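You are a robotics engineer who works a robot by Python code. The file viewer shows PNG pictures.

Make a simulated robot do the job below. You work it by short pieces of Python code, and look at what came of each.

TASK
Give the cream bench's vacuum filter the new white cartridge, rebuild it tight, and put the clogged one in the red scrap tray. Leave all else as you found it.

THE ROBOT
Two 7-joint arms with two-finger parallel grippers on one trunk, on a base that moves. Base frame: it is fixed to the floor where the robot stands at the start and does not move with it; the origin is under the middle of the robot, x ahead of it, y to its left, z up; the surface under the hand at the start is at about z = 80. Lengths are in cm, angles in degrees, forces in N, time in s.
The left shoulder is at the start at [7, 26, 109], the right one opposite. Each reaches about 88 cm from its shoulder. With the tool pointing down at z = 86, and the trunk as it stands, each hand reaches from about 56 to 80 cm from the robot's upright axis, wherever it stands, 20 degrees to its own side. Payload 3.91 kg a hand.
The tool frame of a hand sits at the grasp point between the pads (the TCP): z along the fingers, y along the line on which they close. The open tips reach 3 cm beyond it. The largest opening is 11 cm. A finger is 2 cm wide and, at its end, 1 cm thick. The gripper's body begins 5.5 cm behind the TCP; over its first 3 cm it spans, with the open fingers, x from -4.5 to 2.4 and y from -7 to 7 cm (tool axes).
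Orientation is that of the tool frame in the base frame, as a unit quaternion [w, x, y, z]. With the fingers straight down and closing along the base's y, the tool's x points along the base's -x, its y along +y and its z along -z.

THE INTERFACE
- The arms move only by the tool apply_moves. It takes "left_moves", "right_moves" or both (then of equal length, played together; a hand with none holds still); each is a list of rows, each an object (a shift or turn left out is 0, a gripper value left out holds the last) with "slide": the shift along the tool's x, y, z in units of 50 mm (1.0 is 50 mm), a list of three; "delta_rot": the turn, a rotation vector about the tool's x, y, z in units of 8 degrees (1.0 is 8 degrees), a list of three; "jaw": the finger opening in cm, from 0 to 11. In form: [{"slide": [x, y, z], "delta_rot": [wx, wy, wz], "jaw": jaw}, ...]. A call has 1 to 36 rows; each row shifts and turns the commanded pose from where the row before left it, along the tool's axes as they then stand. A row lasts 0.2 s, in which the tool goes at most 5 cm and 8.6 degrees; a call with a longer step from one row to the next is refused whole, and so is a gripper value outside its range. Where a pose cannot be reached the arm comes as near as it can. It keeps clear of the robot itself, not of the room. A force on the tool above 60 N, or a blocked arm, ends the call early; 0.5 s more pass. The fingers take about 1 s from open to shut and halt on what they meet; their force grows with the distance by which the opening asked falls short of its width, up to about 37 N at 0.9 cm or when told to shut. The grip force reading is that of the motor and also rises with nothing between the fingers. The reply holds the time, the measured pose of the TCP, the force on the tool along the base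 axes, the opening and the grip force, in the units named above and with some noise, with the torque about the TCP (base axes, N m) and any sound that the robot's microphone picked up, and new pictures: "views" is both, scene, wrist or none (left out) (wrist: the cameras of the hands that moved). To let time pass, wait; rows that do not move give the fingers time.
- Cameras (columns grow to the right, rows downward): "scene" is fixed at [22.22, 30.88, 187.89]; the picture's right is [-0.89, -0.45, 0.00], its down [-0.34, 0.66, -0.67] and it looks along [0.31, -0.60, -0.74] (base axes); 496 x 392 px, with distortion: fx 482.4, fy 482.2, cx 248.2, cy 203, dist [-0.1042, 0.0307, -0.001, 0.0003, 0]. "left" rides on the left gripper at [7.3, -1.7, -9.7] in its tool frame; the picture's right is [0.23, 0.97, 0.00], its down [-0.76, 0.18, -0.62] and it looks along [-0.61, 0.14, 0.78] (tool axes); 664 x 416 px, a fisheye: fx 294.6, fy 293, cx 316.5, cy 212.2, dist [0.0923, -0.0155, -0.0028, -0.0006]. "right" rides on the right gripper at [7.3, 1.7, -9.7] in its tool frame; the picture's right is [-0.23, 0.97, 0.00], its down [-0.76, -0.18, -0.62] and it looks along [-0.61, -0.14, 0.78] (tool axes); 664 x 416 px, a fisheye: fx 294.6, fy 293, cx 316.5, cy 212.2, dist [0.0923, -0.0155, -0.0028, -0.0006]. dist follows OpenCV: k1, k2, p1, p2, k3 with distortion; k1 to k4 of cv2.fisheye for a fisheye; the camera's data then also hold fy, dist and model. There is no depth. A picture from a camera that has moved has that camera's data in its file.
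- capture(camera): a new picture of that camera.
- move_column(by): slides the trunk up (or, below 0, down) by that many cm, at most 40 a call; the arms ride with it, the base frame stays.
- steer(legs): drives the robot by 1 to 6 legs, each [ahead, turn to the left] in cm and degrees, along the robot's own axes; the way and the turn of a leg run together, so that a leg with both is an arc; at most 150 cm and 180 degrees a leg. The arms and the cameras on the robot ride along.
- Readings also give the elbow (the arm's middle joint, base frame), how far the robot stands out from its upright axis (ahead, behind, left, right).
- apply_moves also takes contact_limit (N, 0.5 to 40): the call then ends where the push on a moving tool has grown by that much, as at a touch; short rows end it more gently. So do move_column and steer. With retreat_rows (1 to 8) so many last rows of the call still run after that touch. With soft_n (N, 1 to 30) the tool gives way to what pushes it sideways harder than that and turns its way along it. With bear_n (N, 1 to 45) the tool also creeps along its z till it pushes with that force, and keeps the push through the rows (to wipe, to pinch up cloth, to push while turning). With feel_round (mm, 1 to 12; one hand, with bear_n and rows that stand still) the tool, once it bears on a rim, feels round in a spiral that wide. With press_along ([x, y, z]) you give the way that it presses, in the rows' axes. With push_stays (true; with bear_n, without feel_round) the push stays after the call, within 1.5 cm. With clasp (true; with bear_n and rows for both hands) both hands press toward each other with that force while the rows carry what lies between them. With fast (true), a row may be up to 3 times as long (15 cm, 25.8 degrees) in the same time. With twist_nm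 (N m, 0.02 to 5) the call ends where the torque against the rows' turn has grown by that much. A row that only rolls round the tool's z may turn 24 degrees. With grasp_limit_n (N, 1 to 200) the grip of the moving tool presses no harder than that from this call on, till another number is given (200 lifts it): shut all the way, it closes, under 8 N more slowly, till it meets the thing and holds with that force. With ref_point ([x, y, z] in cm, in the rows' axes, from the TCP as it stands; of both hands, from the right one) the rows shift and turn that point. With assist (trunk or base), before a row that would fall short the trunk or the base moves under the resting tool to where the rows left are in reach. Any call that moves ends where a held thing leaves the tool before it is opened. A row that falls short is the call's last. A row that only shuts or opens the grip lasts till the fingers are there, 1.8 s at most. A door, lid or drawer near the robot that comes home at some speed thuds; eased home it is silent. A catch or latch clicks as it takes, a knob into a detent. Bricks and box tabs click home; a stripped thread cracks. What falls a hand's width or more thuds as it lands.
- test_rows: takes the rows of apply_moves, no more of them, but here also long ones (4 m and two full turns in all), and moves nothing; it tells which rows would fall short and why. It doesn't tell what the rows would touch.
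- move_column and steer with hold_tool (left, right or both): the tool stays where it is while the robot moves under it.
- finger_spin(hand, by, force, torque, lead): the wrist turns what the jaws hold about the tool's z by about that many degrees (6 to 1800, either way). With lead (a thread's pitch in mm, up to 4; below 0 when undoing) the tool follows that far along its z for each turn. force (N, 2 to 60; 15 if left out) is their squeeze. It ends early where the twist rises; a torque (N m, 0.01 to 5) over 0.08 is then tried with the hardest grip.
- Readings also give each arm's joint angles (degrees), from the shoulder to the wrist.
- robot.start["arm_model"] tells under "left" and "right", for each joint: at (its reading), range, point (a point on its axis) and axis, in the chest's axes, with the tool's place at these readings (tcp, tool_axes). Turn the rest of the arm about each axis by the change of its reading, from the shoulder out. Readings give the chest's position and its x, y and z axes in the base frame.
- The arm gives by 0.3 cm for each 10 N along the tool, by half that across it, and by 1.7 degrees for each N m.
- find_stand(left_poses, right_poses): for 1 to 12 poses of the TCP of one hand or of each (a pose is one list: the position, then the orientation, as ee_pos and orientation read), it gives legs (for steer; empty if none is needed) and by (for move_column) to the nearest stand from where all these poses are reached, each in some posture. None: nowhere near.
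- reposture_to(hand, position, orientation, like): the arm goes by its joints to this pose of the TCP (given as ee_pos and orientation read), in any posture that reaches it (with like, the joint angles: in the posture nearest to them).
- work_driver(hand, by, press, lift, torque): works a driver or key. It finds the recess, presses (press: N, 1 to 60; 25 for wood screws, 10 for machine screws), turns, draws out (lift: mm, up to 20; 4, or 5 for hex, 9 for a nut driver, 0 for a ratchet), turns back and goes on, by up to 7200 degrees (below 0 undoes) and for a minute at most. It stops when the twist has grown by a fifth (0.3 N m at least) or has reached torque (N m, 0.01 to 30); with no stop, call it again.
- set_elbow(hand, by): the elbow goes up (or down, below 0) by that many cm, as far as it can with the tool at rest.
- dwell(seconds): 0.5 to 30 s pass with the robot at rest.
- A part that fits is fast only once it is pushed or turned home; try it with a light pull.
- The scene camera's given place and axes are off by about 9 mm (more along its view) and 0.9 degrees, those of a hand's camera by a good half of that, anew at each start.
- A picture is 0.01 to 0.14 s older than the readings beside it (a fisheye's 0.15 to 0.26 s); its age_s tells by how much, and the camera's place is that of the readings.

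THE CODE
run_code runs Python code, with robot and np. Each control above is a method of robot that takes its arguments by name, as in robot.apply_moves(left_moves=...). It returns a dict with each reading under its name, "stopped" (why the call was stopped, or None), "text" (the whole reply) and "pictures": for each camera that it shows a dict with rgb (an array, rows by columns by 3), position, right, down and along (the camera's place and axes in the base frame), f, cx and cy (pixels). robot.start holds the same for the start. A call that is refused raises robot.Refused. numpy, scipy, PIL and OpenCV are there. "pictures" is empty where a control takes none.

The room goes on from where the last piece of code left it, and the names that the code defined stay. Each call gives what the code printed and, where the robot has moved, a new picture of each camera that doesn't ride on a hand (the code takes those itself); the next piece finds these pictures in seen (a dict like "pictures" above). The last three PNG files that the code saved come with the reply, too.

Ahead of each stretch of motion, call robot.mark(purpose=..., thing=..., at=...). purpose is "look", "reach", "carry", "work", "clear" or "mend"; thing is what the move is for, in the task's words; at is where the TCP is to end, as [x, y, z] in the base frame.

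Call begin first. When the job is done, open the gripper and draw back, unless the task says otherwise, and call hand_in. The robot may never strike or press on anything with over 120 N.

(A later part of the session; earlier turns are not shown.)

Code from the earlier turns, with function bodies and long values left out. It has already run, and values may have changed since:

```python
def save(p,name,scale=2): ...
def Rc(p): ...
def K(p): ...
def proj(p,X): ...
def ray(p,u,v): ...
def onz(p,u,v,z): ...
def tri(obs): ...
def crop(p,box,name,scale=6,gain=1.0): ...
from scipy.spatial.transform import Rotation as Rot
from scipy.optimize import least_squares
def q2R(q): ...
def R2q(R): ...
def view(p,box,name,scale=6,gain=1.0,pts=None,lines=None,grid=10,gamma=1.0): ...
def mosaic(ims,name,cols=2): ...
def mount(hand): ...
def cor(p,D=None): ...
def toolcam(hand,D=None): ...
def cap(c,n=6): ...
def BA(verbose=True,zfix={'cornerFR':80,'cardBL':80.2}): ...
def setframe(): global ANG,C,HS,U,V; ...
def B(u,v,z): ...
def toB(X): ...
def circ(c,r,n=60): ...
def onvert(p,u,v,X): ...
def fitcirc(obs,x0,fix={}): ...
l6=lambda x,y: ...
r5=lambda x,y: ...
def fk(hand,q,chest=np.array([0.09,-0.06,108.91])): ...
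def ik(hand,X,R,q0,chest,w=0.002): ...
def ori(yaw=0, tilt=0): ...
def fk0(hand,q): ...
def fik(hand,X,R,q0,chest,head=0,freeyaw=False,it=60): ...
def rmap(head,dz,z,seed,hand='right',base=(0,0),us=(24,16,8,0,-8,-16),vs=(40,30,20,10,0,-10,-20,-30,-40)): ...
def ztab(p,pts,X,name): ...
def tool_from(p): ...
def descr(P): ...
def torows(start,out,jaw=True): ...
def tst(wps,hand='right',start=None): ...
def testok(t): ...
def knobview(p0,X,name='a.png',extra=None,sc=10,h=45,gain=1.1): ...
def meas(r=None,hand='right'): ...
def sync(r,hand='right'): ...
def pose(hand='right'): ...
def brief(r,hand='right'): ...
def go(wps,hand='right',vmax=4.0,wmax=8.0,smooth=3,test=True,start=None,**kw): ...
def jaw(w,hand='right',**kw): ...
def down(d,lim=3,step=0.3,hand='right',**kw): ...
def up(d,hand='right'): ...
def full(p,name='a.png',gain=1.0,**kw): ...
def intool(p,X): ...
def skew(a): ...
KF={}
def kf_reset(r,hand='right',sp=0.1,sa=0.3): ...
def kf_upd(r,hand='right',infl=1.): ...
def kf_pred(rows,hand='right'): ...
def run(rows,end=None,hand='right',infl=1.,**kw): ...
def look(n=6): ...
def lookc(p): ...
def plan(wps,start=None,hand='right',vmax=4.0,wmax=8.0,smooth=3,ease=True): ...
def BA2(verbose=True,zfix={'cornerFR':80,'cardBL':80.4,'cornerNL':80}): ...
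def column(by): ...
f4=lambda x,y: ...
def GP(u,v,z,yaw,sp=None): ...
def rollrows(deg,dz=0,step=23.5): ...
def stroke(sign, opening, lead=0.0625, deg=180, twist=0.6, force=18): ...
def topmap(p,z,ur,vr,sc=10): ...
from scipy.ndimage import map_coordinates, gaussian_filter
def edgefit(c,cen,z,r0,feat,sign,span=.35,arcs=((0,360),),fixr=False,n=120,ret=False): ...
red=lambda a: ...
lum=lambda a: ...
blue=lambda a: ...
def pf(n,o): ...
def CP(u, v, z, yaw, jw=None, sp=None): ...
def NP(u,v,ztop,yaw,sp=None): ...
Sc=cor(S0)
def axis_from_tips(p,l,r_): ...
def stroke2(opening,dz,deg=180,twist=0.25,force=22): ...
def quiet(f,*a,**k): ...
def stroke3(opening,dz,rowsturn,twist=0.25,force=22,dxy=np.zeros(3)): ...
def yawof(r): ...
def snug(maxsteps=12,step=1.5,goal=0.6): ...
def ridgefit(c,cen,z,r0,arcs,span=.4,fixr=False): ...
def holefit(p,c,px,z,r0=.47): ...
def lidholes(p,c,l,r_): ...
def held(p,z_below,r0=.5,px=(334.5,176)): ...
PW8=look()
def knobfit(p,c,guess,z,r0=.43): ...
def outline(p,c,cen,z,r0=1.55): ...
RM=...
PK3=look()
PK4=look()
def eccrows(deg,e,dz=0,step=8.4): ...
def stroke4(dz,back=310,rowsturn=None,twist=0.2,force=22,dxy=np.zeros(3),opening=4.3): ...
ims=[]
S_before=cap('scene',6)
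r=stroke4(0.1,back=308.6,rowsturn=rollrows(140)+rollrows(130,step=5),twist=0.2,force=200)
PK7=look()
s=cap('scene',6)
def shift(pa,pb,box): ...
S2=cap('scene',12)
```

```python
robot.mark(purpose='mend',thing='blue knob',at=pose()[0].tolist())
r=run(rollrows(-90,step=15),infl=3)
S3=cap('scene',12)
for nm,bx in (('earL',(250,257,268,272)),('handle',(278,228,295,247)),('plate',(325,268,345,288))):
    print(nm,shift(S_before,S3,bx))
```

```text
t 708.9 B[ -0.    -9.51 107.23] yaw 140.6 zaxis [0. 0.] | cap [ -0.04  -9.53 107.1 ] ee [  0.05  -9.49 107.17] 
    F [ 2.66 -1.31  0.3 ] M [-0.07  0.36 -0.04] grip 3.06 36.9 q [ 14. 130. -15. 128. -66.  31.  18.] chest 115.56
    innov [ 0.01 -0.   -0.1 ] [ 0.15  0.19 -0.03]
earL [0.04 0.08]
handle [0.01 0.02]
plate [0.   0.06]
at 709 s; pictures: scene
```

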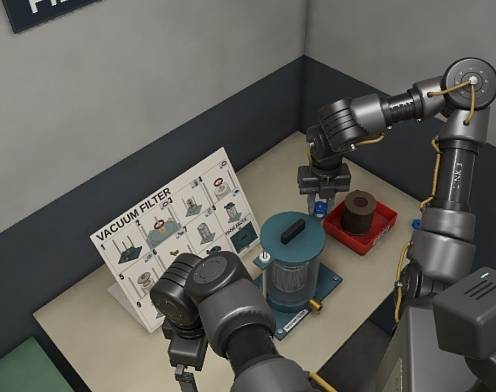

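```python
print([k for k in r.keys()])
print(r['text'])
AM=robot.start['arm_model']['right']
def fkpts(q,r):
    pts=[np.array(p_,float) for p_ in AM['point']]+[np.array(AM['tcp'],float)]; ax=[np.array(a_,float) for a_ in AM['axis']]
    for i in range(7):
        Rr=Rot.from_rotvec(ax[i]*np.radians(q[i]-AM['at'][i])).as_matrix()
        for j in range(i+1,8): pts[j]=pts[i]+Rr@(pts[j]-pts[i])
        for j in range(i+1,7): ax[j]=Rr@ax[j]
    return pts
```

```text
['stopped', 'text', 'clock', 'left_ee_pos', 'left_orientation', 'left_wrist_force', 'left_moment', 'left_grip_width', 'left_gripper_force', 'left_joint angles', 'left_elbow', 'right_ee_pos', 'right_orientation', 'right_wrist_force', 'right_moment', 'right_grip_width', 'right_gripper_force', 'right_joint angles', 'right_elbow', "right joints allow a turn about the tool's z of", 'trunk travel left (down, up)', 'robot x, y, heading', 'stands out', 'chest position', 'chest axes', 'pictures']
clock: 708.9
left_ee_pos: [45.64, 4.33, 115.98]
left_orientation: [0.0, -0.137, 0.991, 0.001]
left_wrist_force: [0.3, 0.5, -0.4]
left_moment: [0.02, 0.0, 0.03]
left_grip_width: 11.02
left_gripper_force: 0.1
left_joint angles: [147.9, -14.8, -124.0, 83.6, -40.0, 60.1, -160.8]
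left_elbow: [22.7, 21.0, 145.24]
right_ee_pos: [41.52, -43.6, 107.17]
right_orientation: [-0.001, 0.874, -0.487, -0.001]
right_wrist_force: [2.1, -2.1, 0.3]
right_moment: [0.05, 0.36, -0.04]
right_grip_width: 3.06
right_gripper_force: 36.9
right_joint angles: [14.1, 130.2, -15.3, 128.0, -65.6, 31.3, 18.3]
right_elbow: [19.08, -52.73, 139.26]
right joints allow a turn about the tool's z of: [150.0, -190.0]
trunk travel left (down, up): [-66.7, 27.3]
robot x, y, heading: [0.04, -0.58, 15.4]
stands out: [50.1, 28.4, 32.9, 63.6]
chest position: [0.2, -0.22, 115.56]
chest axes: [[0.9628, 0.2702, -0.0005], [-0.2702, 0.9628, 0.0009], [0.0007, -0.0008, 1.0]]
at 709 s; pictures: none, as the robot has not moved
```

```python
Rch=np.array(r['chest axes']).T; Pch=np.array(r['chest position'])
for q in (r['right_joint angles'],[68,129,-104,117,-56,-1,-70],[70,130,-106,106,-56,4,-80],[68,131,-102,107,-59,5,-79]):
    print([np.round(toB(Pch+Rch@p_),0).tolist() for p_ in fkpts(q,r)[2:]])
print(toB(np.array(r['right_elbow'])))
wp=[(B(0,-9.5,111.5),ori(145)),(B(-8,-24,110),ori(170)),(B(-12.7,-43.2,97),ori(180)),(B(-12.7,-43.2,83.1),ori(180))]
t=tst(wp)
knobfit(PW8,cor(PW8),B(-12.7,-43.2,0),81.75)
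```

```text
[[-29.0, -7.0, 123.0], [-18.0, -25.0, 139.0], [-4.0, -8.0, 133.0], [0.0, -10.0, 126.0], [0.0, -10.0, 121.0], [0.0, -10.0, 107.0]]
[[-33.0, -10.0, 118.0], [-32.0, -36.0, 123.0], [-12.0, -32.0, 110.0], [-13.0, -32.0, 102.0], [-13.0, -32.0, 97.0], [-13.0, -32.0, 83.0]]
[[-33.0, -10.0, 118.0], [-32.0, -37.0, 122.0], [-13.0, -37.0, 110.0], [-13.0, -38.0, 102.0], [-13.0, -38.0, 96.0], [-12.0, -38.0, 83.0]]
[[-33.0, -10.0, 118.0], [-33.0, -36.0, 123.0], [-13.0, -37.0, 112.0], [-12.0, -38.0, 104.0], [-12.0, -38.0, 98.0], [-13.0, -38.0, 85.0]]
[-18.26 -25.35 139.26]
{'stopped': None, 'text': 'every row is in reach', 'every row is in reach': ''}
hole [-12.73 -42.87  81.75] 0.484 px [445.96 146.36]  outer [-12.67 -42.86  81.75] 1.559
at 709 s; pictures: scene
```

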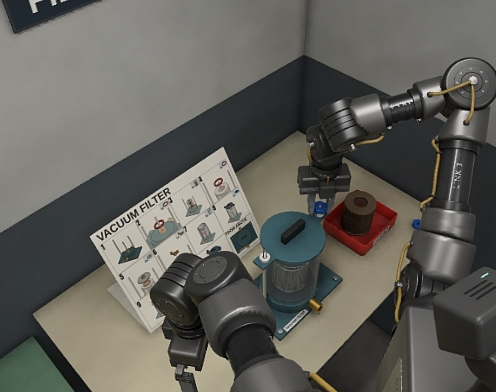

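```python
robot.mark(purpose='clear',thing='blue knob',at=B(0,-9.5,111.5).tolist())
r=jaw(4.4)
PK8=look()
robot.mark(purpose='reach',thing='second blue knob',at=B(-12.7,-42.95,83.15).tolist())
X,R=pose()
wp=[(X+[0,0,4.5],ori(143)),(B(-8,-24,110),ori(168)),(B(-12.7,-42.95,97),ori(180)),(B(-12.7,-42.95,85.3),ori(180))]
r=go(wp,vmax=3.8)
PK9=look(); c=cor(lookc(PK9)); X=pose()[0]
def knobpos(p,guess,z):
    c=cor(lookc(p))
    for it in range(3):
        ce,rm,amp,P_=outline(p,c,guess,z); px=proj(c,ce)
        z=c['position'][2]-(c['position'][2]-z)*RM/rm; guess=onz(c,*px,z)
    return guess,px
cen=knobfit(PK9,c,B(-12.7,-42.95,0),81.75)
kp,px=knobpos(PK9,cen,81.75); print(toB(kp),px)
view(PK9,(240,80,440,240),'c.png',5,1.2,pts=[px],lines=[proj(c,circ(kp,1.67))]); view(PK8,(280,110,400,230),'a.png',5,1.3)
```

```text
t 709.8 B[ -0.01  -9.5  107.23] yaw 140.5 zaxis [0. 0.] | cap [ -0.02  -9.55 107.24] ee [ -0.04  -9.43 107.23] 
    F [ 0.63 -0.37 -1.3 ] M [ 0.05 -0.02 -0.02] grip 4.37 0.2 q [ 15. 130. -15. 128. -66.  31.  19.] chest 115.56
    innov [-0.02  0.02  0.01] [-0.06 -0.4  -0.16]
t 714.4 B[-12.69 -42.97  85.31] yaw 180.0 zaxis [ 0. -0.] | cap [-12.72 -42.93  85.34] ee [-12.66 -43.07  85.33] 
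    F [ 0.38 -0.5  -0.7 ] M [ 0.03 -0.01 -0.02] grip 4.37 0.0 q [  65.  130. -105.   96.  -54.   13.  -88.] chest 115.65
    innov [ 0.01 -0.05  0.04] [ 0.01 -0.3  -0.11]
hole [-12.92 -43.15  81.75] 0.502 px [337.84 164.99]  outer [-12.83 -43.17  81.75] 1.597
[-12.76 -43.15  81.91] [337.42 163.84]
at 714 s; pictures: scene, c.png, a.png
```

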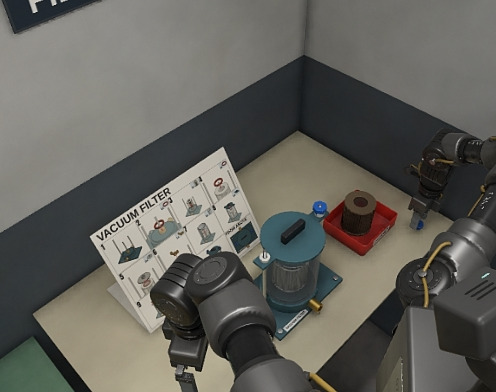

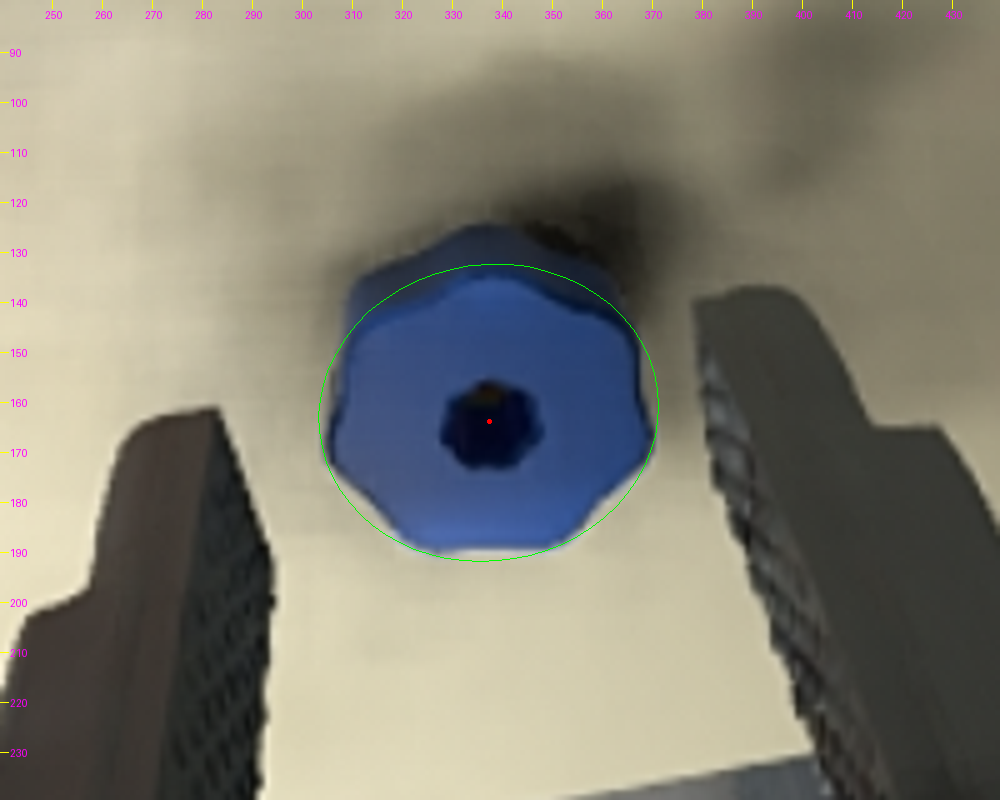

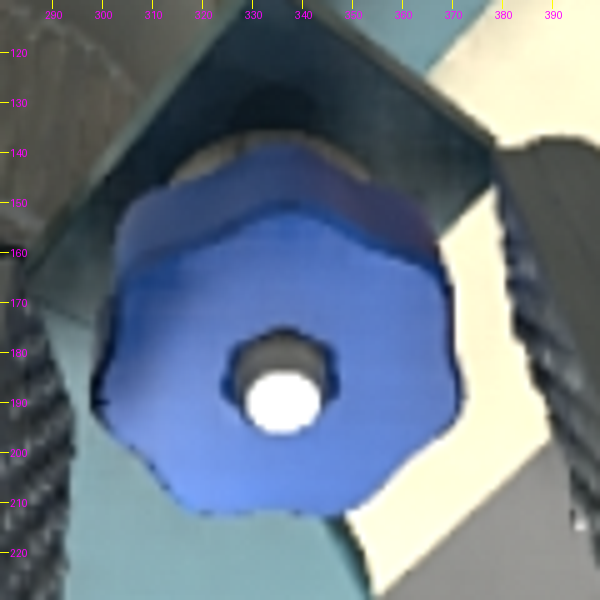

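```python
r=go([(B(-12.81,-43.15,83.2),ori(180))],vmax=0.9,smooth=1)
r=jaw(0,grasp_limit_n=22)
PK10=look(); c=cor(lookc(PK10)); X,R=pose()
kp,px=knobpos(PK10,X+[0,0,-1.4],X[2]-1.4); EK=R.T@(kp-X); print(EK,px)
view(PK10,(280,110,400,230),'a.png',6,1.3,pts=[px])
Rk=ori(350); T=B(0.08,9.27,113.5)-Rk@np.array([EK[0],EK[1],0])
wp=[(B(-12.8,-43.15,97),ori(190)),(B(-9,-24,111),ori(245)),(B(-3,2,114.2),ori(320)),(T,Rk)]
t=tst(wp)
```

```text
t 715.4 B[-12.75 -43.17  83.19] yaw -180.0 zaxis [ 0. -0.] | cap [-12.64 -43.2   83.17] ee [-12.71 -43.25  83.21] 
    F [-0.66 -0.23  0.1 ] M [-0.03  0.01  0.02] grip 4.37 0.2 q [  67.  128. -109.   94.  -52.   12.  -88.] chest 115.65
    innov [ 0.14 -0.07 -0.01] [-0.01 -0.38 -0.14]
t 716.4 B[-12.74 -43.18  83.16] yaw 180.0 zaxis [0. 0.] | cap [-12.7  -43.21  83.13] ee [-12.72 -43.19  83.07] 
    F [-0.29  0.36 -0.09] M [-0.02 -0.02  0.02] grip 3.29 19.7 q [  67.  128. -109.   94.  -52.   12.  -88.] chest 115.65
    innov [ 0.05 -0.02 -0.09] [ 0.1  -0.31 -0.17]
[-0.08 -0.02  1.3 ] [336.52 188.26]
{'stopped': None, 'text': 'every row is in reach', 'every row is in reach': ''}
at 716 s; pictures: scene, a.png
```

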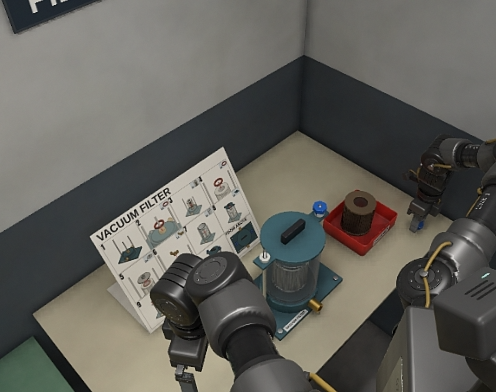

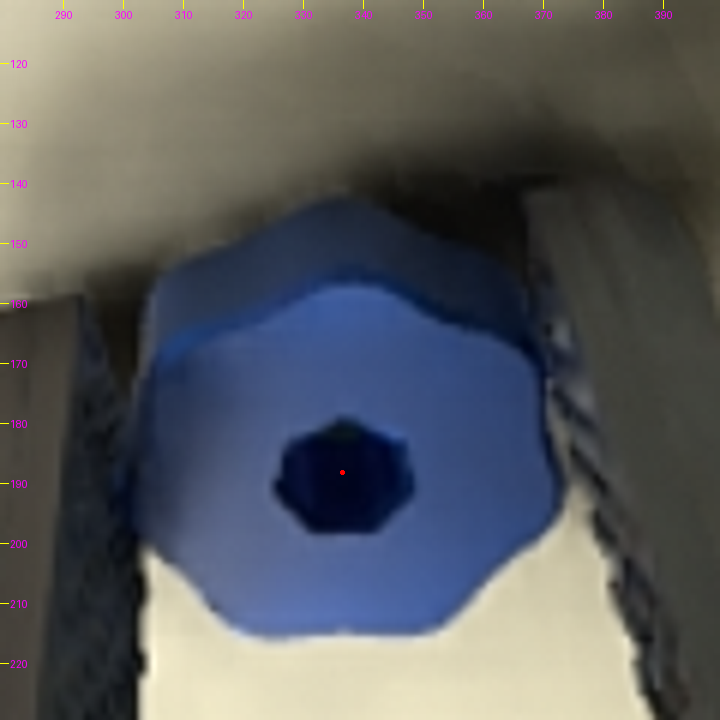

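```python
EK=np.array([-0.1,-0.01,1.34])
robot.mark(purpose='carry',thing='second blue knob',at=B(0.08,9.27,107.7).tolist())
r=go(wp,vmax=3.9)
PK11=look(); c=cor(lookc(PK11))
view(PK11,(240,60,440,230),'a.png',5,1.1,pts=[proj(c,B(0.08,9.27,106.33)),proj(c,pose()[0]+pose()[1]@EK)],lines=[proj(c,circ(B(0.08,9.27,104.05),1.2))])
u_,v_=proj(c,B(0.08,9.27,106.33))
view(PK11,(u_-25,v_-40,u_+25,v_+15),'b.png',18,1.0,grid=5)
```

```text
t 722.3 B[  0.03   9.33 113.59] yaw -10.0 zaxis [0. 0.] | cap [  0.13   9.53 113.75] ee [  0.05   9.46 113.75] 
    F [ 0.57  0.19 -0.2 ] M [-0.02 -0.03  0.01] grip 3.3 20.0 q [ -14.  138.   31.  124.  -66.   42. -163.] chest 115.68
    innov [0.08 0.2  0.25] [ 0.01 -0.07  0.05]
at 722 s; pictures: scene, a.png, b.png
```

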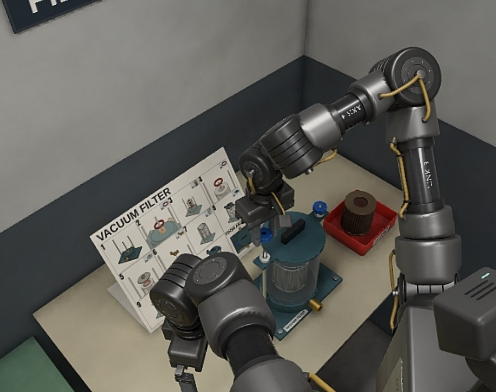

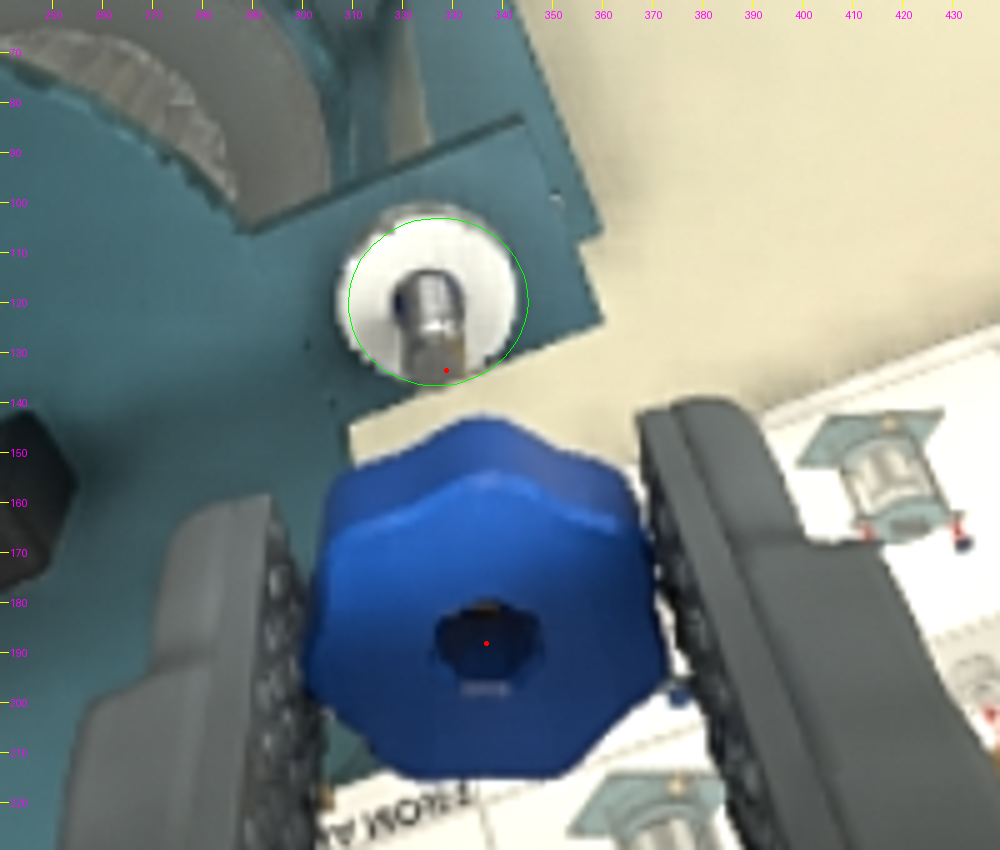

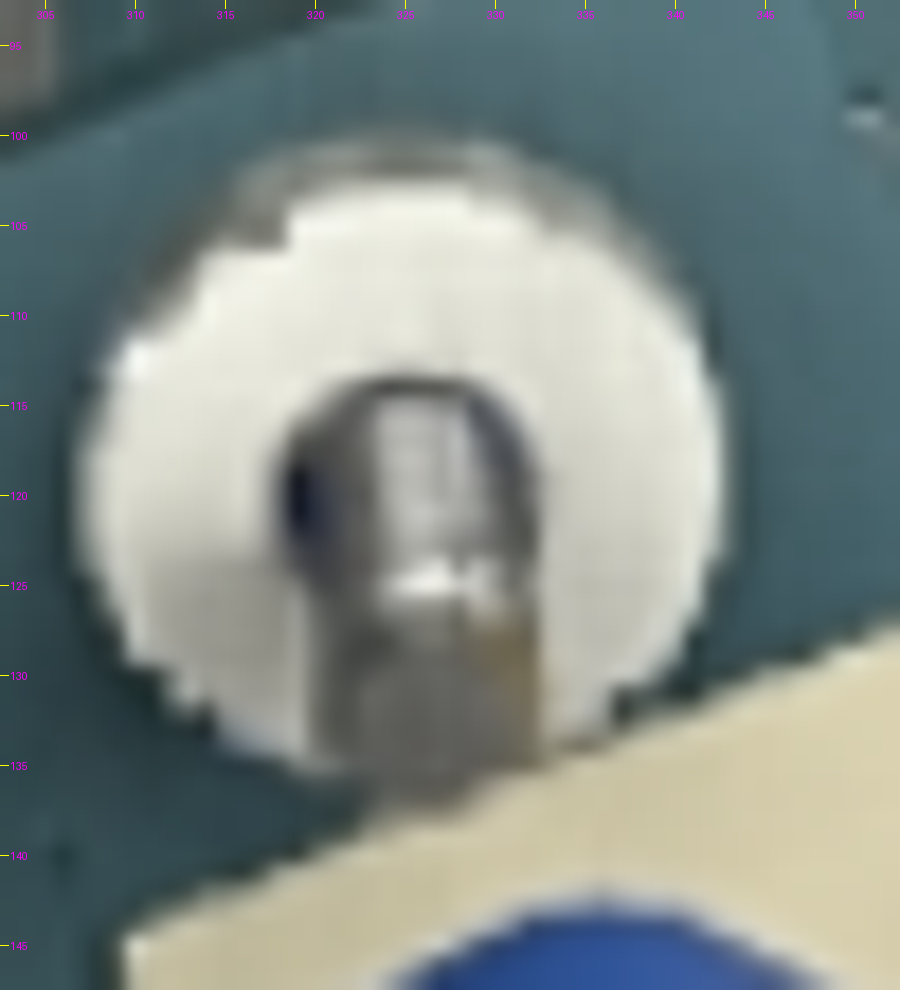

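```python
tip=onz(c,326.3,132.8,106.28); X,R=pose(); d=tip-(X+R@EK); d[2]=0; print(toB(tip),d@U,d@V)
assert np.linalg.norm(d)<.35
T=X+d; T[2]=109.9
r=go([(T,R)],vmax=1.1,smooth=1,test=False)
r=run([{'slide':[0,0,.2/5]}]*14,contact_limit=5,soft_n=1.5)
PK12=look(); view(PK12,(280,110,400,230),'a.png',7,1.3)
```

```text
[ -0.01   9.14 106.28] -0.13783829222759217 -0.16253481611183407
t 723.5 B[ -0.07   9.15 109.89] yaw -10.0 zaxis [0. 0.] | cap [ -0.11   9.1  109.88] ee [  0.12   9.1  109.83] 
    F [ 0.31  0.95 -0.5 ] M [-0.    0.03 -0.05] grip 3.3 20.0 q [ -17.  136.   30.  128.  -63.   36. -160.] chest 115.68
    innov [ 0.11 -0.07 -0.04] [ 0.05 -0.08 -0.1 ]
t 725.0 B[ -0.05   9.21 109.35] yaw -10.0 zaxis [0. 0.] | cap [ -0.04   9.29 109.34] ee [ -0.06   9.13 109.36] 
    F [ 0.03  0.22 -0.6 ] M [-0.01 -0.03 -0.02] grip 3.3 20.5 q [ -18.  136.   30.  128.  -63.   35. -160.] chest 115.68
   >> stopped in row 5 (right hand): the force on the tool changed by as much as was asked; the commanded pose now lies on the row's line, as far along as the tool got ["stopped in row 5 (right hand): the force on the tool changed by as much as was asked; the commanded pose now lies on the row's line, as far along as the tool got"]
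    innov [0.01 0.06 0.46] [ 0.25 -0.25  0.06]
at 725 s; pictures: scene, a.png
```

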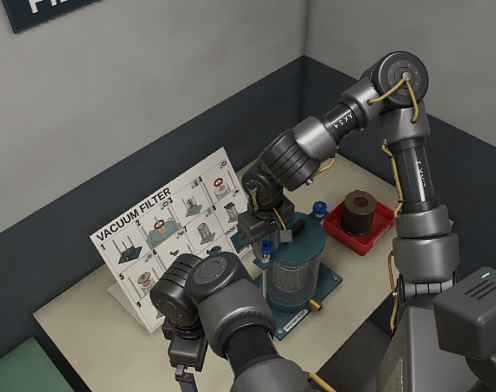

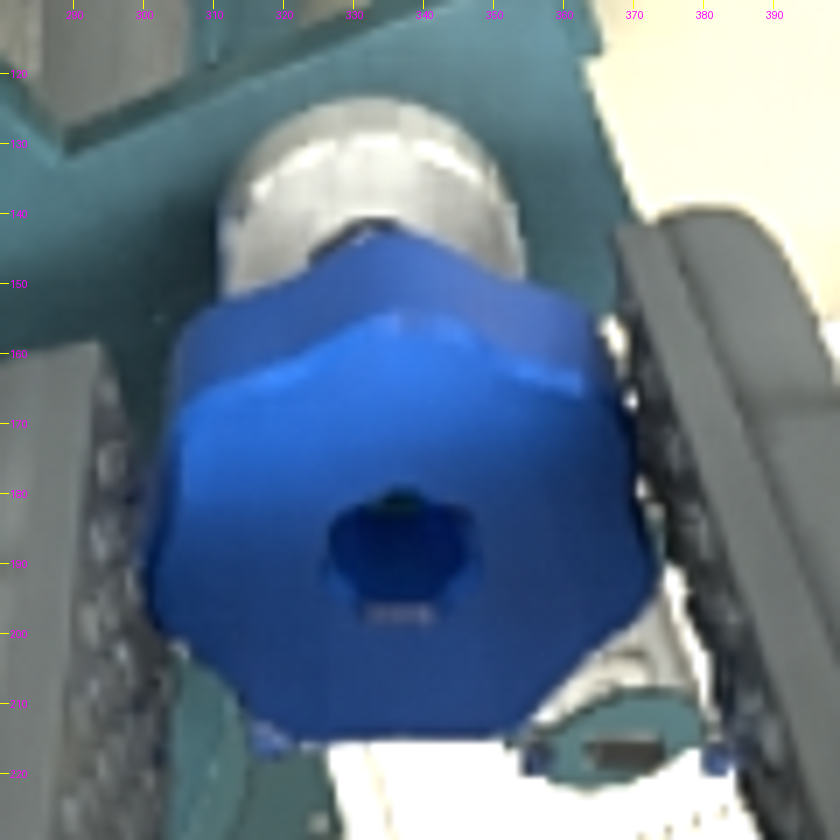

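```python
c11=c; c12=cor(lookc(PK12)); X,R=pose()
aw=np.degrees(np.arctan2(R[:,0]@V,R[:,0]@U)); print('cam side',aw)
ims=[]
for nm,cc,bx in (('11',c11,(300,92,352,144)),('12',c12,(305,116,360,171))):
    ce,r_,res,n,P_=edgefit(cc,B(0.05,9.15,0),103.15,1.2,lambda a:a[...,0],-1,span=.3,arcs=((aw-65,aw+65),),fixr=True,ret=True)
    ce2,r2,res2,n=edgefit(cc,B(0.05,9.15,0),103.15,1.2,lambda a:a[...,0],-1,span=.3,arcs=((aw-65,aw+65),))
    print(nm,toB(ce),res,toB(ce2),r2)
    ims.append(view(cc,bx,None,14,1.0,pts=proj(cc,P_),lines=[proj(cc,circ(ce+[0,0,.93],1.2)),proj(cc,circ(ce+[0,0,.93],.5))],grid=5))
mosaic(ims,'a.png',2)
print('knob',toB(X+R@EK),'tip est',toB(tip))
kp,px=knobpos(PK12,X+R@EK,X[2]-1.34); print(R.T@(kp-X),px)
# the same for the right knob, where it went in
for nm,pp in (('R hover',PK3),('R in',PK4)):
    pass
```

```text
cam side 169.9594682538374
11 [  0.28   9.07 103.15] 0.01805686575798815 [  0.3    9.07 103.15] 1.2203751408417776
12 [  0.17   9.2  103.15] 0.007323039616888738 [  0.12   9.22 103.15] 1.1463068443633997
knob [  0.04   9.19 108.01] tip est [ -0.01   9.14 106.28]
[-0.08  0.    1.32] [336.98 187.92]
at 725 s; pictures: a.png
```

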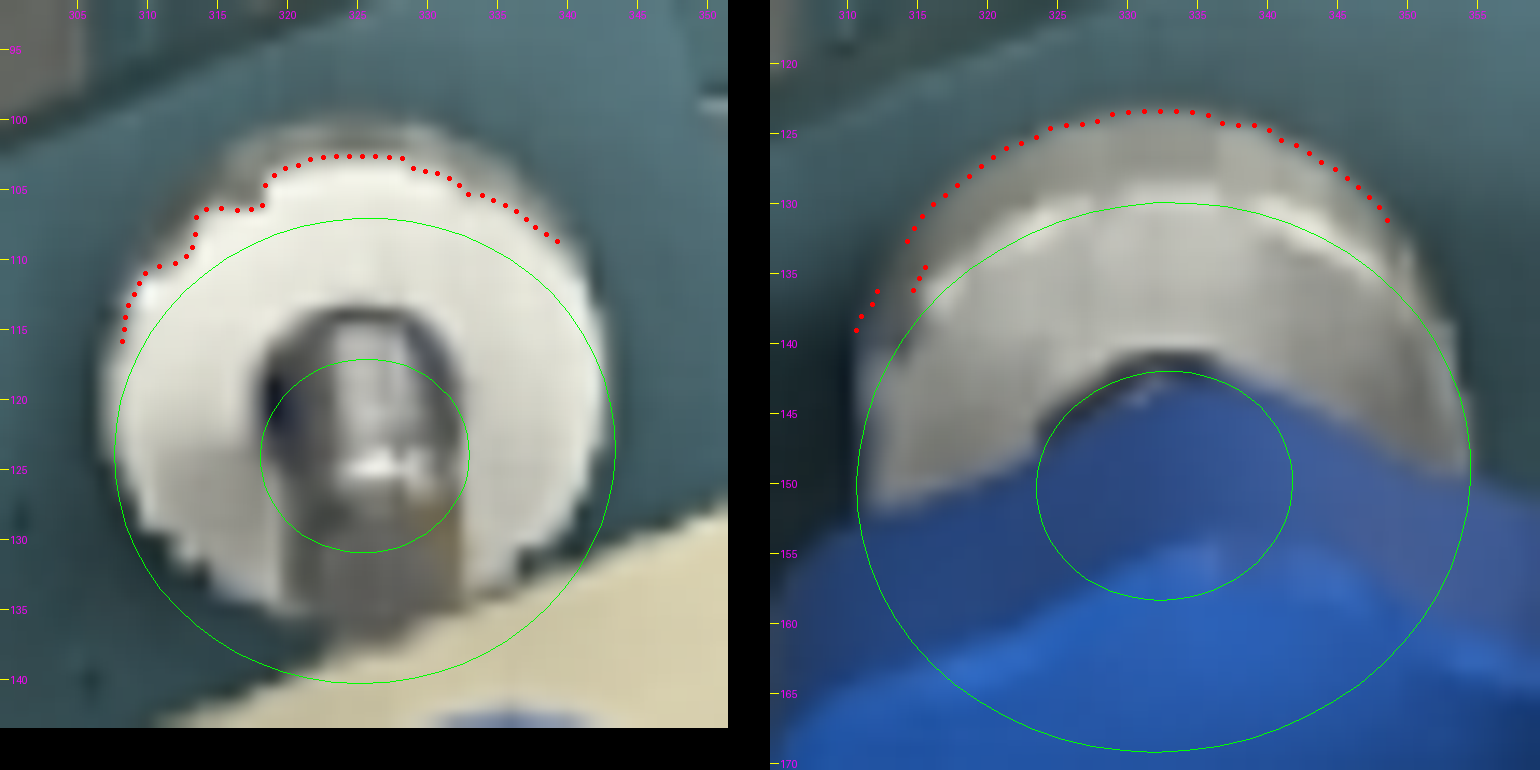

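```python
robot.mark(purpose='carry',thing='second blue knob',at=B(0.0,9.27,107.7).tolist())
X,R=pose()
r=run([{'slide':(R.T@(-0.04*U+0.09*V)/5).tolist()}]+[{'slide':[0,0,.15/5]}]*3+[{'slide':[0,0,.2/5]}]*8,contact_limit=5,soft_n=1.5)
PK13=look(); view(PK13,(280,110,400,230),'a.png',7,1.3)
```

```text
t 727.7 B[ -0.04   9.35 107.77] yaw -10.0 zaxis [0. 0.] | cap [  0.02   9.39 107.73] ee [ -0.1    9.31 107.81] 
    F [-0.64  1.26  1.1 ] M [-0.02  0.   -0.04] grip 3.3 20.0 q [ -20.  135.   29.  129.  -62.   32. -158.] chest 115.68
   >> stopped in row 12 (right hand): the force on the tool changed by as much as was asked; the commanded pose now lies on the row's line, as far along as the tool got ["stopped in row 12 (right hand): the force on the tool changed by as much as was asked; the commanded pose now lies on the row's line, as far along as the tool got"]
    innov [0.05 0.05 0.47] [ 0.08 -0.26  0.02]
at 728 s; pictures: scene, a.png
```

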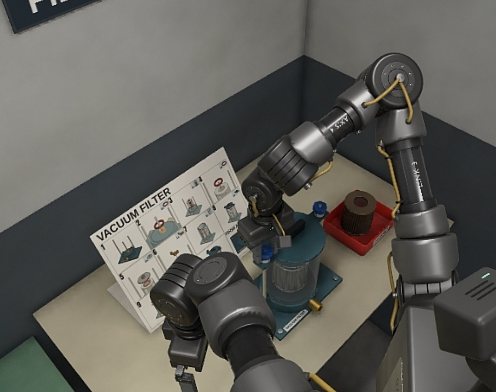

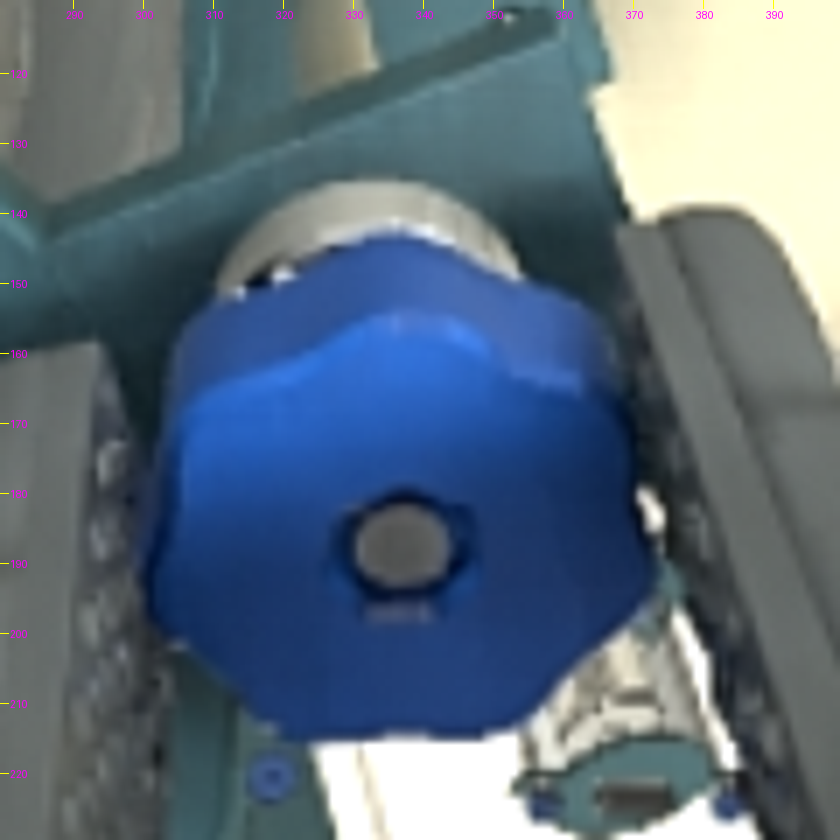

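```python
robot.mark(purpose='work',thing='second blue knob',at=B(0,9.3,107.2).tolist())
r=run([{'slide':[0,0,.09/5]}]*2)
X,R=pose(); e=np.array([EK[0],EK[1],0]); AX=X+R@e
rows=rollrows(308.6)
r=robot.apply_moves(right_moves=rows,ref_point=e.tolist(),twist_nm=0.25)
if not r['stopped']:
    kf_pred(rows,'right'); KF['right'][0]=AX-KF['right'][1]@e; kf_upd(r,'right',3)
else: kf_reset(r)
brief(r,'right')
ims=[view(look(),(280,110,400,230),None,6,1.3)]
if not r['stopped']:
    X,R=pose(); dxy=R@e; dxy[2]=0
    r=stroke4(0.1,back=308.6,dxy=dxy)
    ims.append(view(look(),(280,110,400,230),None,6,1.3))
mosaic(ims,'a.png',2)
```

```text
t 728.3 B[ -0.04   9.35 107.68] yaw -10.0 zaxis [0. 0.] | cap [  0.01   9.39 107.73] ee [ -0.1    9.31 107.81] 
    F [ 0.29 -1.17  5.7 ] M [-0.04 -0.    0.  ] grip 3.3 19.8 q [ -20.  135.   29.  129.  -62.   32. -158.] chest 115.69
    innov [-0.   -0.    0.18] [ 0.08 -0.26  0.02]
t 731.6 B[ -0.03   9.26 107.68] yaw 41.4 zaxis [0. 0.] | cap [  0.05   9.22 107.73] ee [ -0.02   9.14 107.72] 
    F [ 0.92 -0.85  1.4 ] M [-0.07 -0.01  0.03] grip 3.3 19.9 q [-21. 134.  32. 129. -64.  32. 151.] chest 115.57
t 736.8 B[  0.05   9.31 107.58] yaw -10.0 zaxis [0. 0.] | cap [  0.03   9.32 107.43] ee [  0.05   9.11 107.45] 
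    F [-0.67  1.04  0.1 ] M [-0.06 -0.01 -0.02] grip 3.27 20.4 q [ -20.  135.   29.  129.  -61.   32. -158.] chest 115.66
    innov [-0.02 -0.1  -0.14] [ 0.35 -0.03 -0.1 ]
t 740.1 B[  0.06   9.31 107.56] yaw 41.4 zaxis [0. 0.] | cap [  0.03   9.31 107.38] ee [  0.18   9.22 107.31] 
    F [-1.58  0.31 -0.1 ] M [-0.02 -0.01  0.  ] grip 3.27 20.1 q [-22. 133.  33. 129. -65.  31. 150.] chest 115.71
    innov [ 0.05 -0.05 -0.23] [-0.11 -0.12  0.24]
at 740 s; pictures: scene, a.png
```

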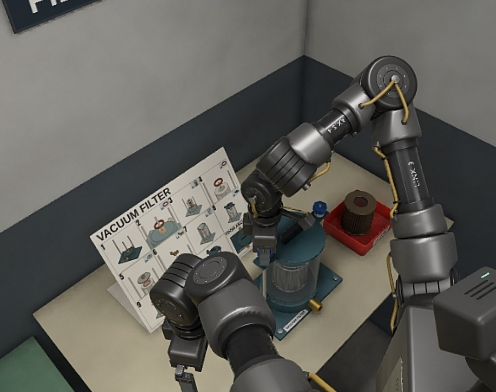

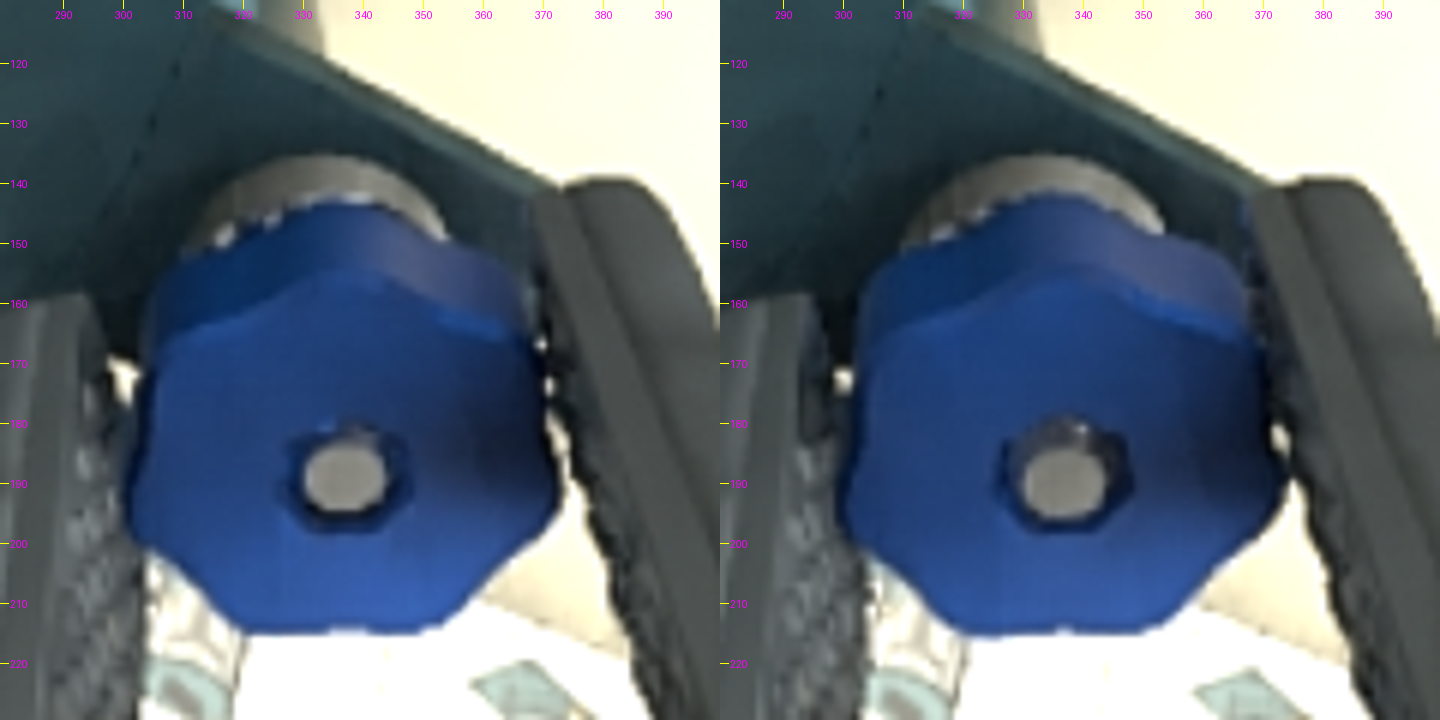

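```python
ims=[]
for k in range(2):
    r=stroke4(0.107,back=308.6)
    ims.append(view(look(),(280,110,400,230),None,6,1.3))
    if r['stopped']: kf_reset(r); break
mosaic(ims,'a.png',2)
```

```text
t 744.9 B[  0.05   9.31 107.45] yaw -10.0 zaxis [0. 0.] | cap [ -0.04   9.35 107.42] ee [ -0.02   9.24 107.41] 
    F [-0.76  0.69  0.6 ] M [ 0.02  0.01 -0.01] grip 3.22 20.0 q [ -20.  135.   29.  129.  -62.   32. -158.] chest 115.65
    innov [-0.09 -0.01 -0.04] [ 0.12 -0.09 -0.11]
t 748.2 B[  0.05   9.3  107.45] yaw 41.4 zaxis [0. 0.] | cap [ -0.04   9.22 107.33] ee [  0.01   9.23 107.43] 
    F [-2.    0.91 -0.3 ] M [-0.2  -0.18  0.02] grip 3.07 21.8 q [-22. 133.  33. 129. -65.  31. 150.] chest 115.65
    innov [-0.07 -0.08 -0.07] [-0.44 -0.15  0.21]
t 752.9 B[  0.06   9.3  107.33] yaw -10.0 zaxis [0. 0.] | cap [  0.14   9.36 107.16] ee [  0.25   9.31 107.29] 
    F [-1.04 -0.99  0.3 ] M [ 0.07 -0.06  0.  ] grip 3.14 19.2 q [ -20.  135.   28.  129.  -61.   31. -159.] chest 115.62
    innov [ 0.15  0.03 -0.11] [ 0.26 -0.1   0.15]
t 756.3 B[  0.06   9.31 107.32] yaw 41.4 zaxis [0. 0.] | cap [ -0.01   9.44 107.12] ee [  0.16   9.27 107.19] 
    F [ 0.78  1.11 -0.9 ] M [0.04 0.   0.03] grip 3.12 21.7 q [-22. 133.  32. 129. -64.  31. 150.] chest 115.58
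    innov [ 0.02  0.05 -0.17] [-0.11 -0.24  0.31]
at 756 s; pictures: scene, a.png
```

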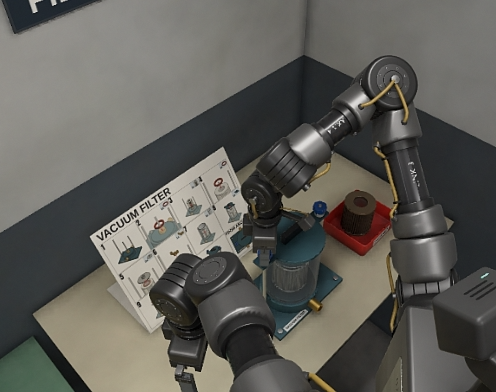

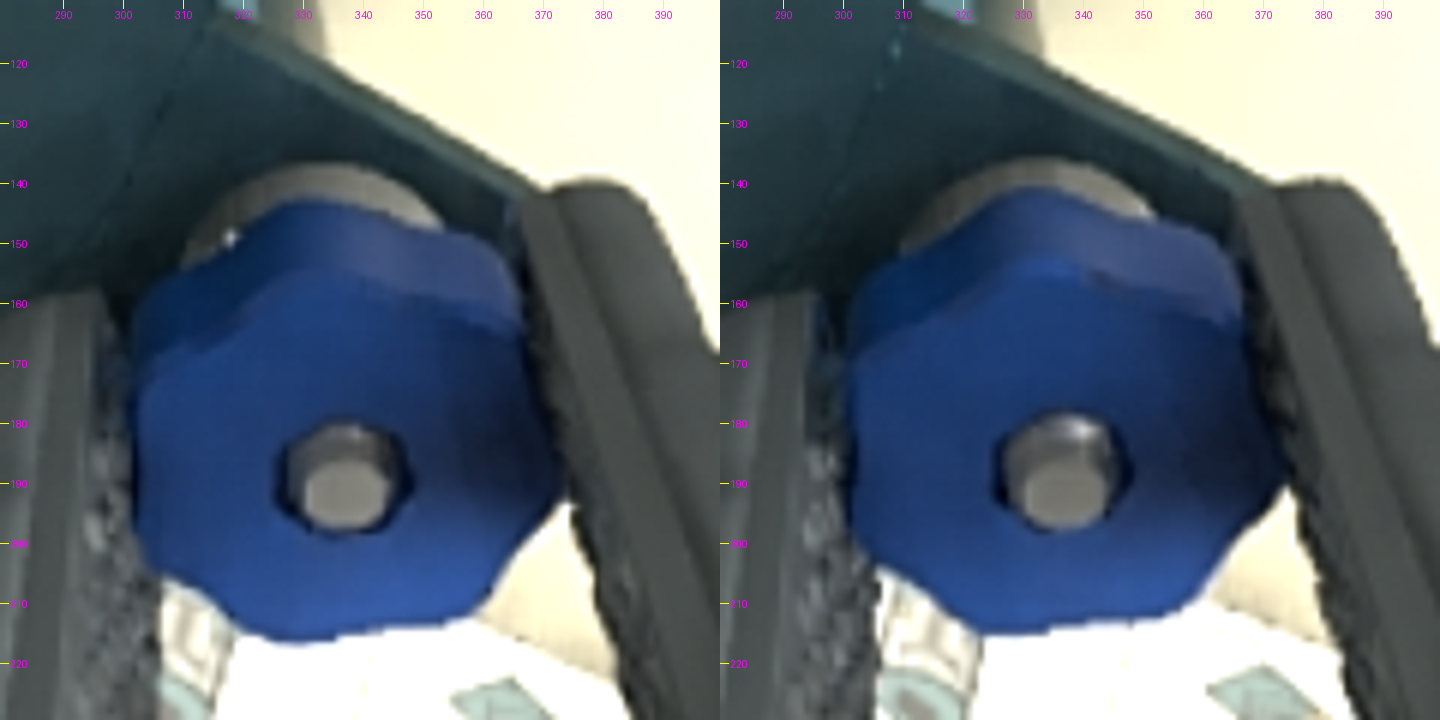

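```python
S4=cap('scene',8)
r=stroke4(0.1,back=308.6,rowsturn=rollrows(164)+rollrows(116,step=4),twist=0.25,force=200)
if r['stopped']: kf_reset(r)
print('yaw',yawof(r),r['right_moment'])
PK14=look(); view(PK14,(280,110,400,230),'a.png',6,1.3)
S5=cap('scene',8)
for nm,bx in (('lid right',(305,225,328,250)),('lid front',(280,254,310,268)),('plate',(325,268,345,288))):
    print(nm,shift(S_before,S4,bx),shift(S_before,S5,bx))
```

```text
t 761.1 B[  0.07   9.31 107.21] yaw -10.0 zaxis [0. 0.] | cap [  0.14   9.33 107.14] ee [  0.14   9.22 107.15] 
    F [-0.64  1.58  0.  ] M [ 0.01 -0.08  0.03] grip 3.19 36.8 q [ -21.  134.   29.  129.  -62.   31. -158.] chest 115.79
    innov [ 0.08 -0.03 -0.07] [ 0.19 -0.31  0.12]
t 768.4 B[  0.07   9.3  107.11] yaw 106.3 zaxis [ 0. -0.] | cap [  0.09   9.29 107.02] ee [  0.14   9.22 107.08] 
    F [-1.17  0.34  1.1 ] M [-0.03  0.02 -0.11] grip 3.19 37.4 q [-22. 134.  32. 129. -64.  31.  85.] chest 115.79
   >> stopped in row 28 (right hand): the torque grew by the amount asked; the commanded pose is now the measured one ['stopped in row 28 (right hand): the torque grew by the amount asked; the commanded pose is now the measured one']
    innov [ 0.05 -0.05 -0.16] [-0.24 -0.04  4.37]
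yaw 106.32364463205353 [-0.02, 0.03, -0.11]
lid right [-0.28  0.32] [-0.02  1.45]
lid front [ -4.68 -17.5 ] [-0.09 -6.54]
plate [ 0. -0.] [0. 0.]
at 768 s; pictures: scene, a.png
```

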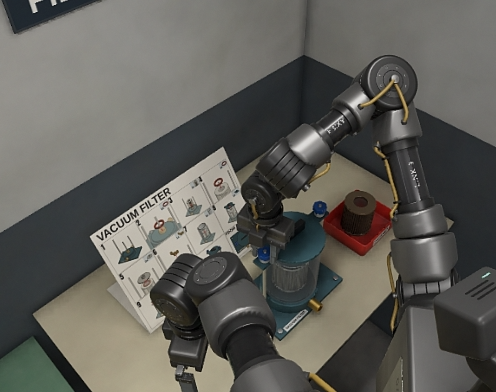

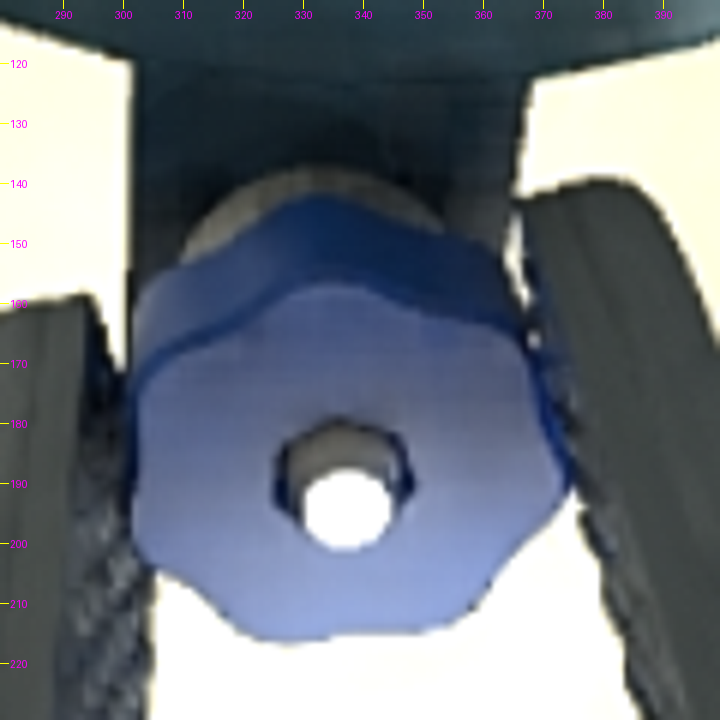

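```python
y0=yawof(r)
r=run(rollrows(39,step=1.5),twist_nm=0.6,infl=3)
if r['stopped']: kf_reset(r)
print('turned',y0-yawof(r),r['right_moment'],[l for l in r['text'].split('\n') if 'sound' in l.lower() or 'heard' in l.lower() or 'crack' in l.lower()])
PK15=look(); mosaic([view(PK14,(280,110,400,230),None,6,1.3),view(PK15,(280,110,400,230),None,6,1.3)],'a.png',2)
```

```text
t 774.0 B[  0.12   9.25 107.11] yaw 88.8 zaxis [ 0. -0.] | cap [  0.12   9.32 107.22] ee [  0.14   9.21 107.08] 
    F [-0.89  0.75  1.4 ] M [-0.01 -0.03 -0.06] grip 3.19 37.3 q [-22. 134.  32. 129. -64.  31. 103.] chest 115.78
   >> stopped in row 14 (right hand): the torque grew by the amount asked; the commanded pose is now the measured one ['stopped in row 14 (right hand): the torque grew by the amount asked; the commanded pose is now the measured one']
    innov [0.02 0.01 0.1 ] [-0.03  0.1   3.49]
turned 17.519410504154806 [-0.02, -0.03, -0.06] []
at 774 s; pictures: scene, a.png
```

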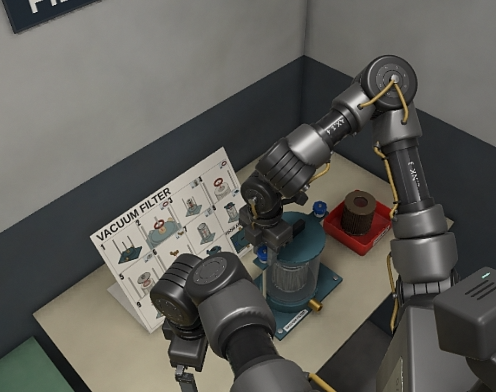

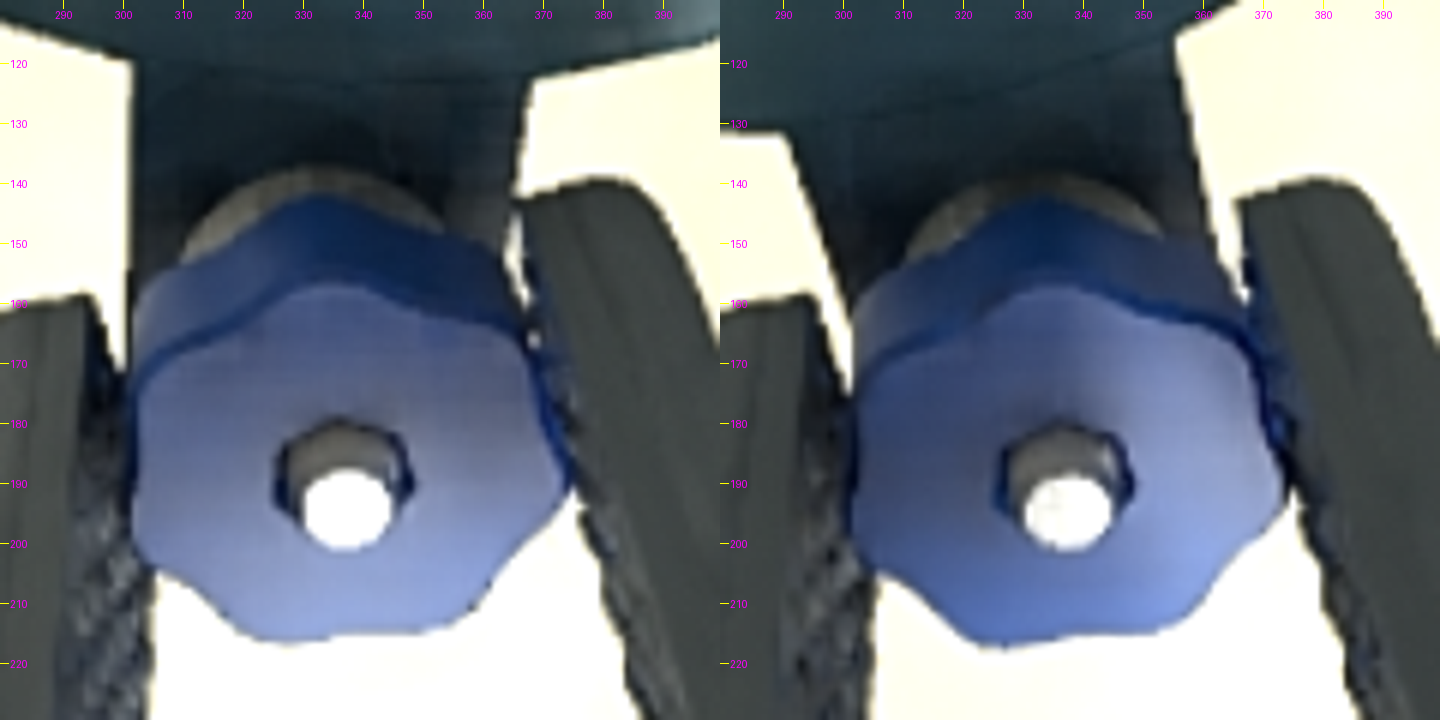

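```python
y0=yawof(r)
r=run(rollrows(10,step=2)+[{'slide':[0,0,0]}],infl=3,twist_nm=0.85)
if r['stopped']: kf_reset(r)
print('turned',y0-yawof(r),r['right_moment'],[l for l in r['text'].split('\n') if 'sound' in l.lower() or 'heard' in l.lower() or 'crack' in l.lower()])
PK16=look(); mosaic([view(PK15,(280,110,400,230),None,6,1.3),view(PK16,(280,110,400,230),None,6,1.3)],'a.png',2)
```

```text
t 776.1 B[  0.13   9.26 107.14] yaw 79.0 zaxis [ 0. -0.] | cap [  0.05   9.34 107.14] ee [  0.14   9.18 107.07] 
    F [-0.7   0.82  0.  ] M [0.   0.02 0.59] grip 3.26 37.5 q [-22. 134.  31. 129. -63.  31. 112.] chest 115.78
    innov [-0.04 -0.   -0.05] [0.16 0.13 1.03]
turned 8.967764993135447 [0.01, 0.02, 0.59] []
at 776 s; pictures: scene, a.png
```

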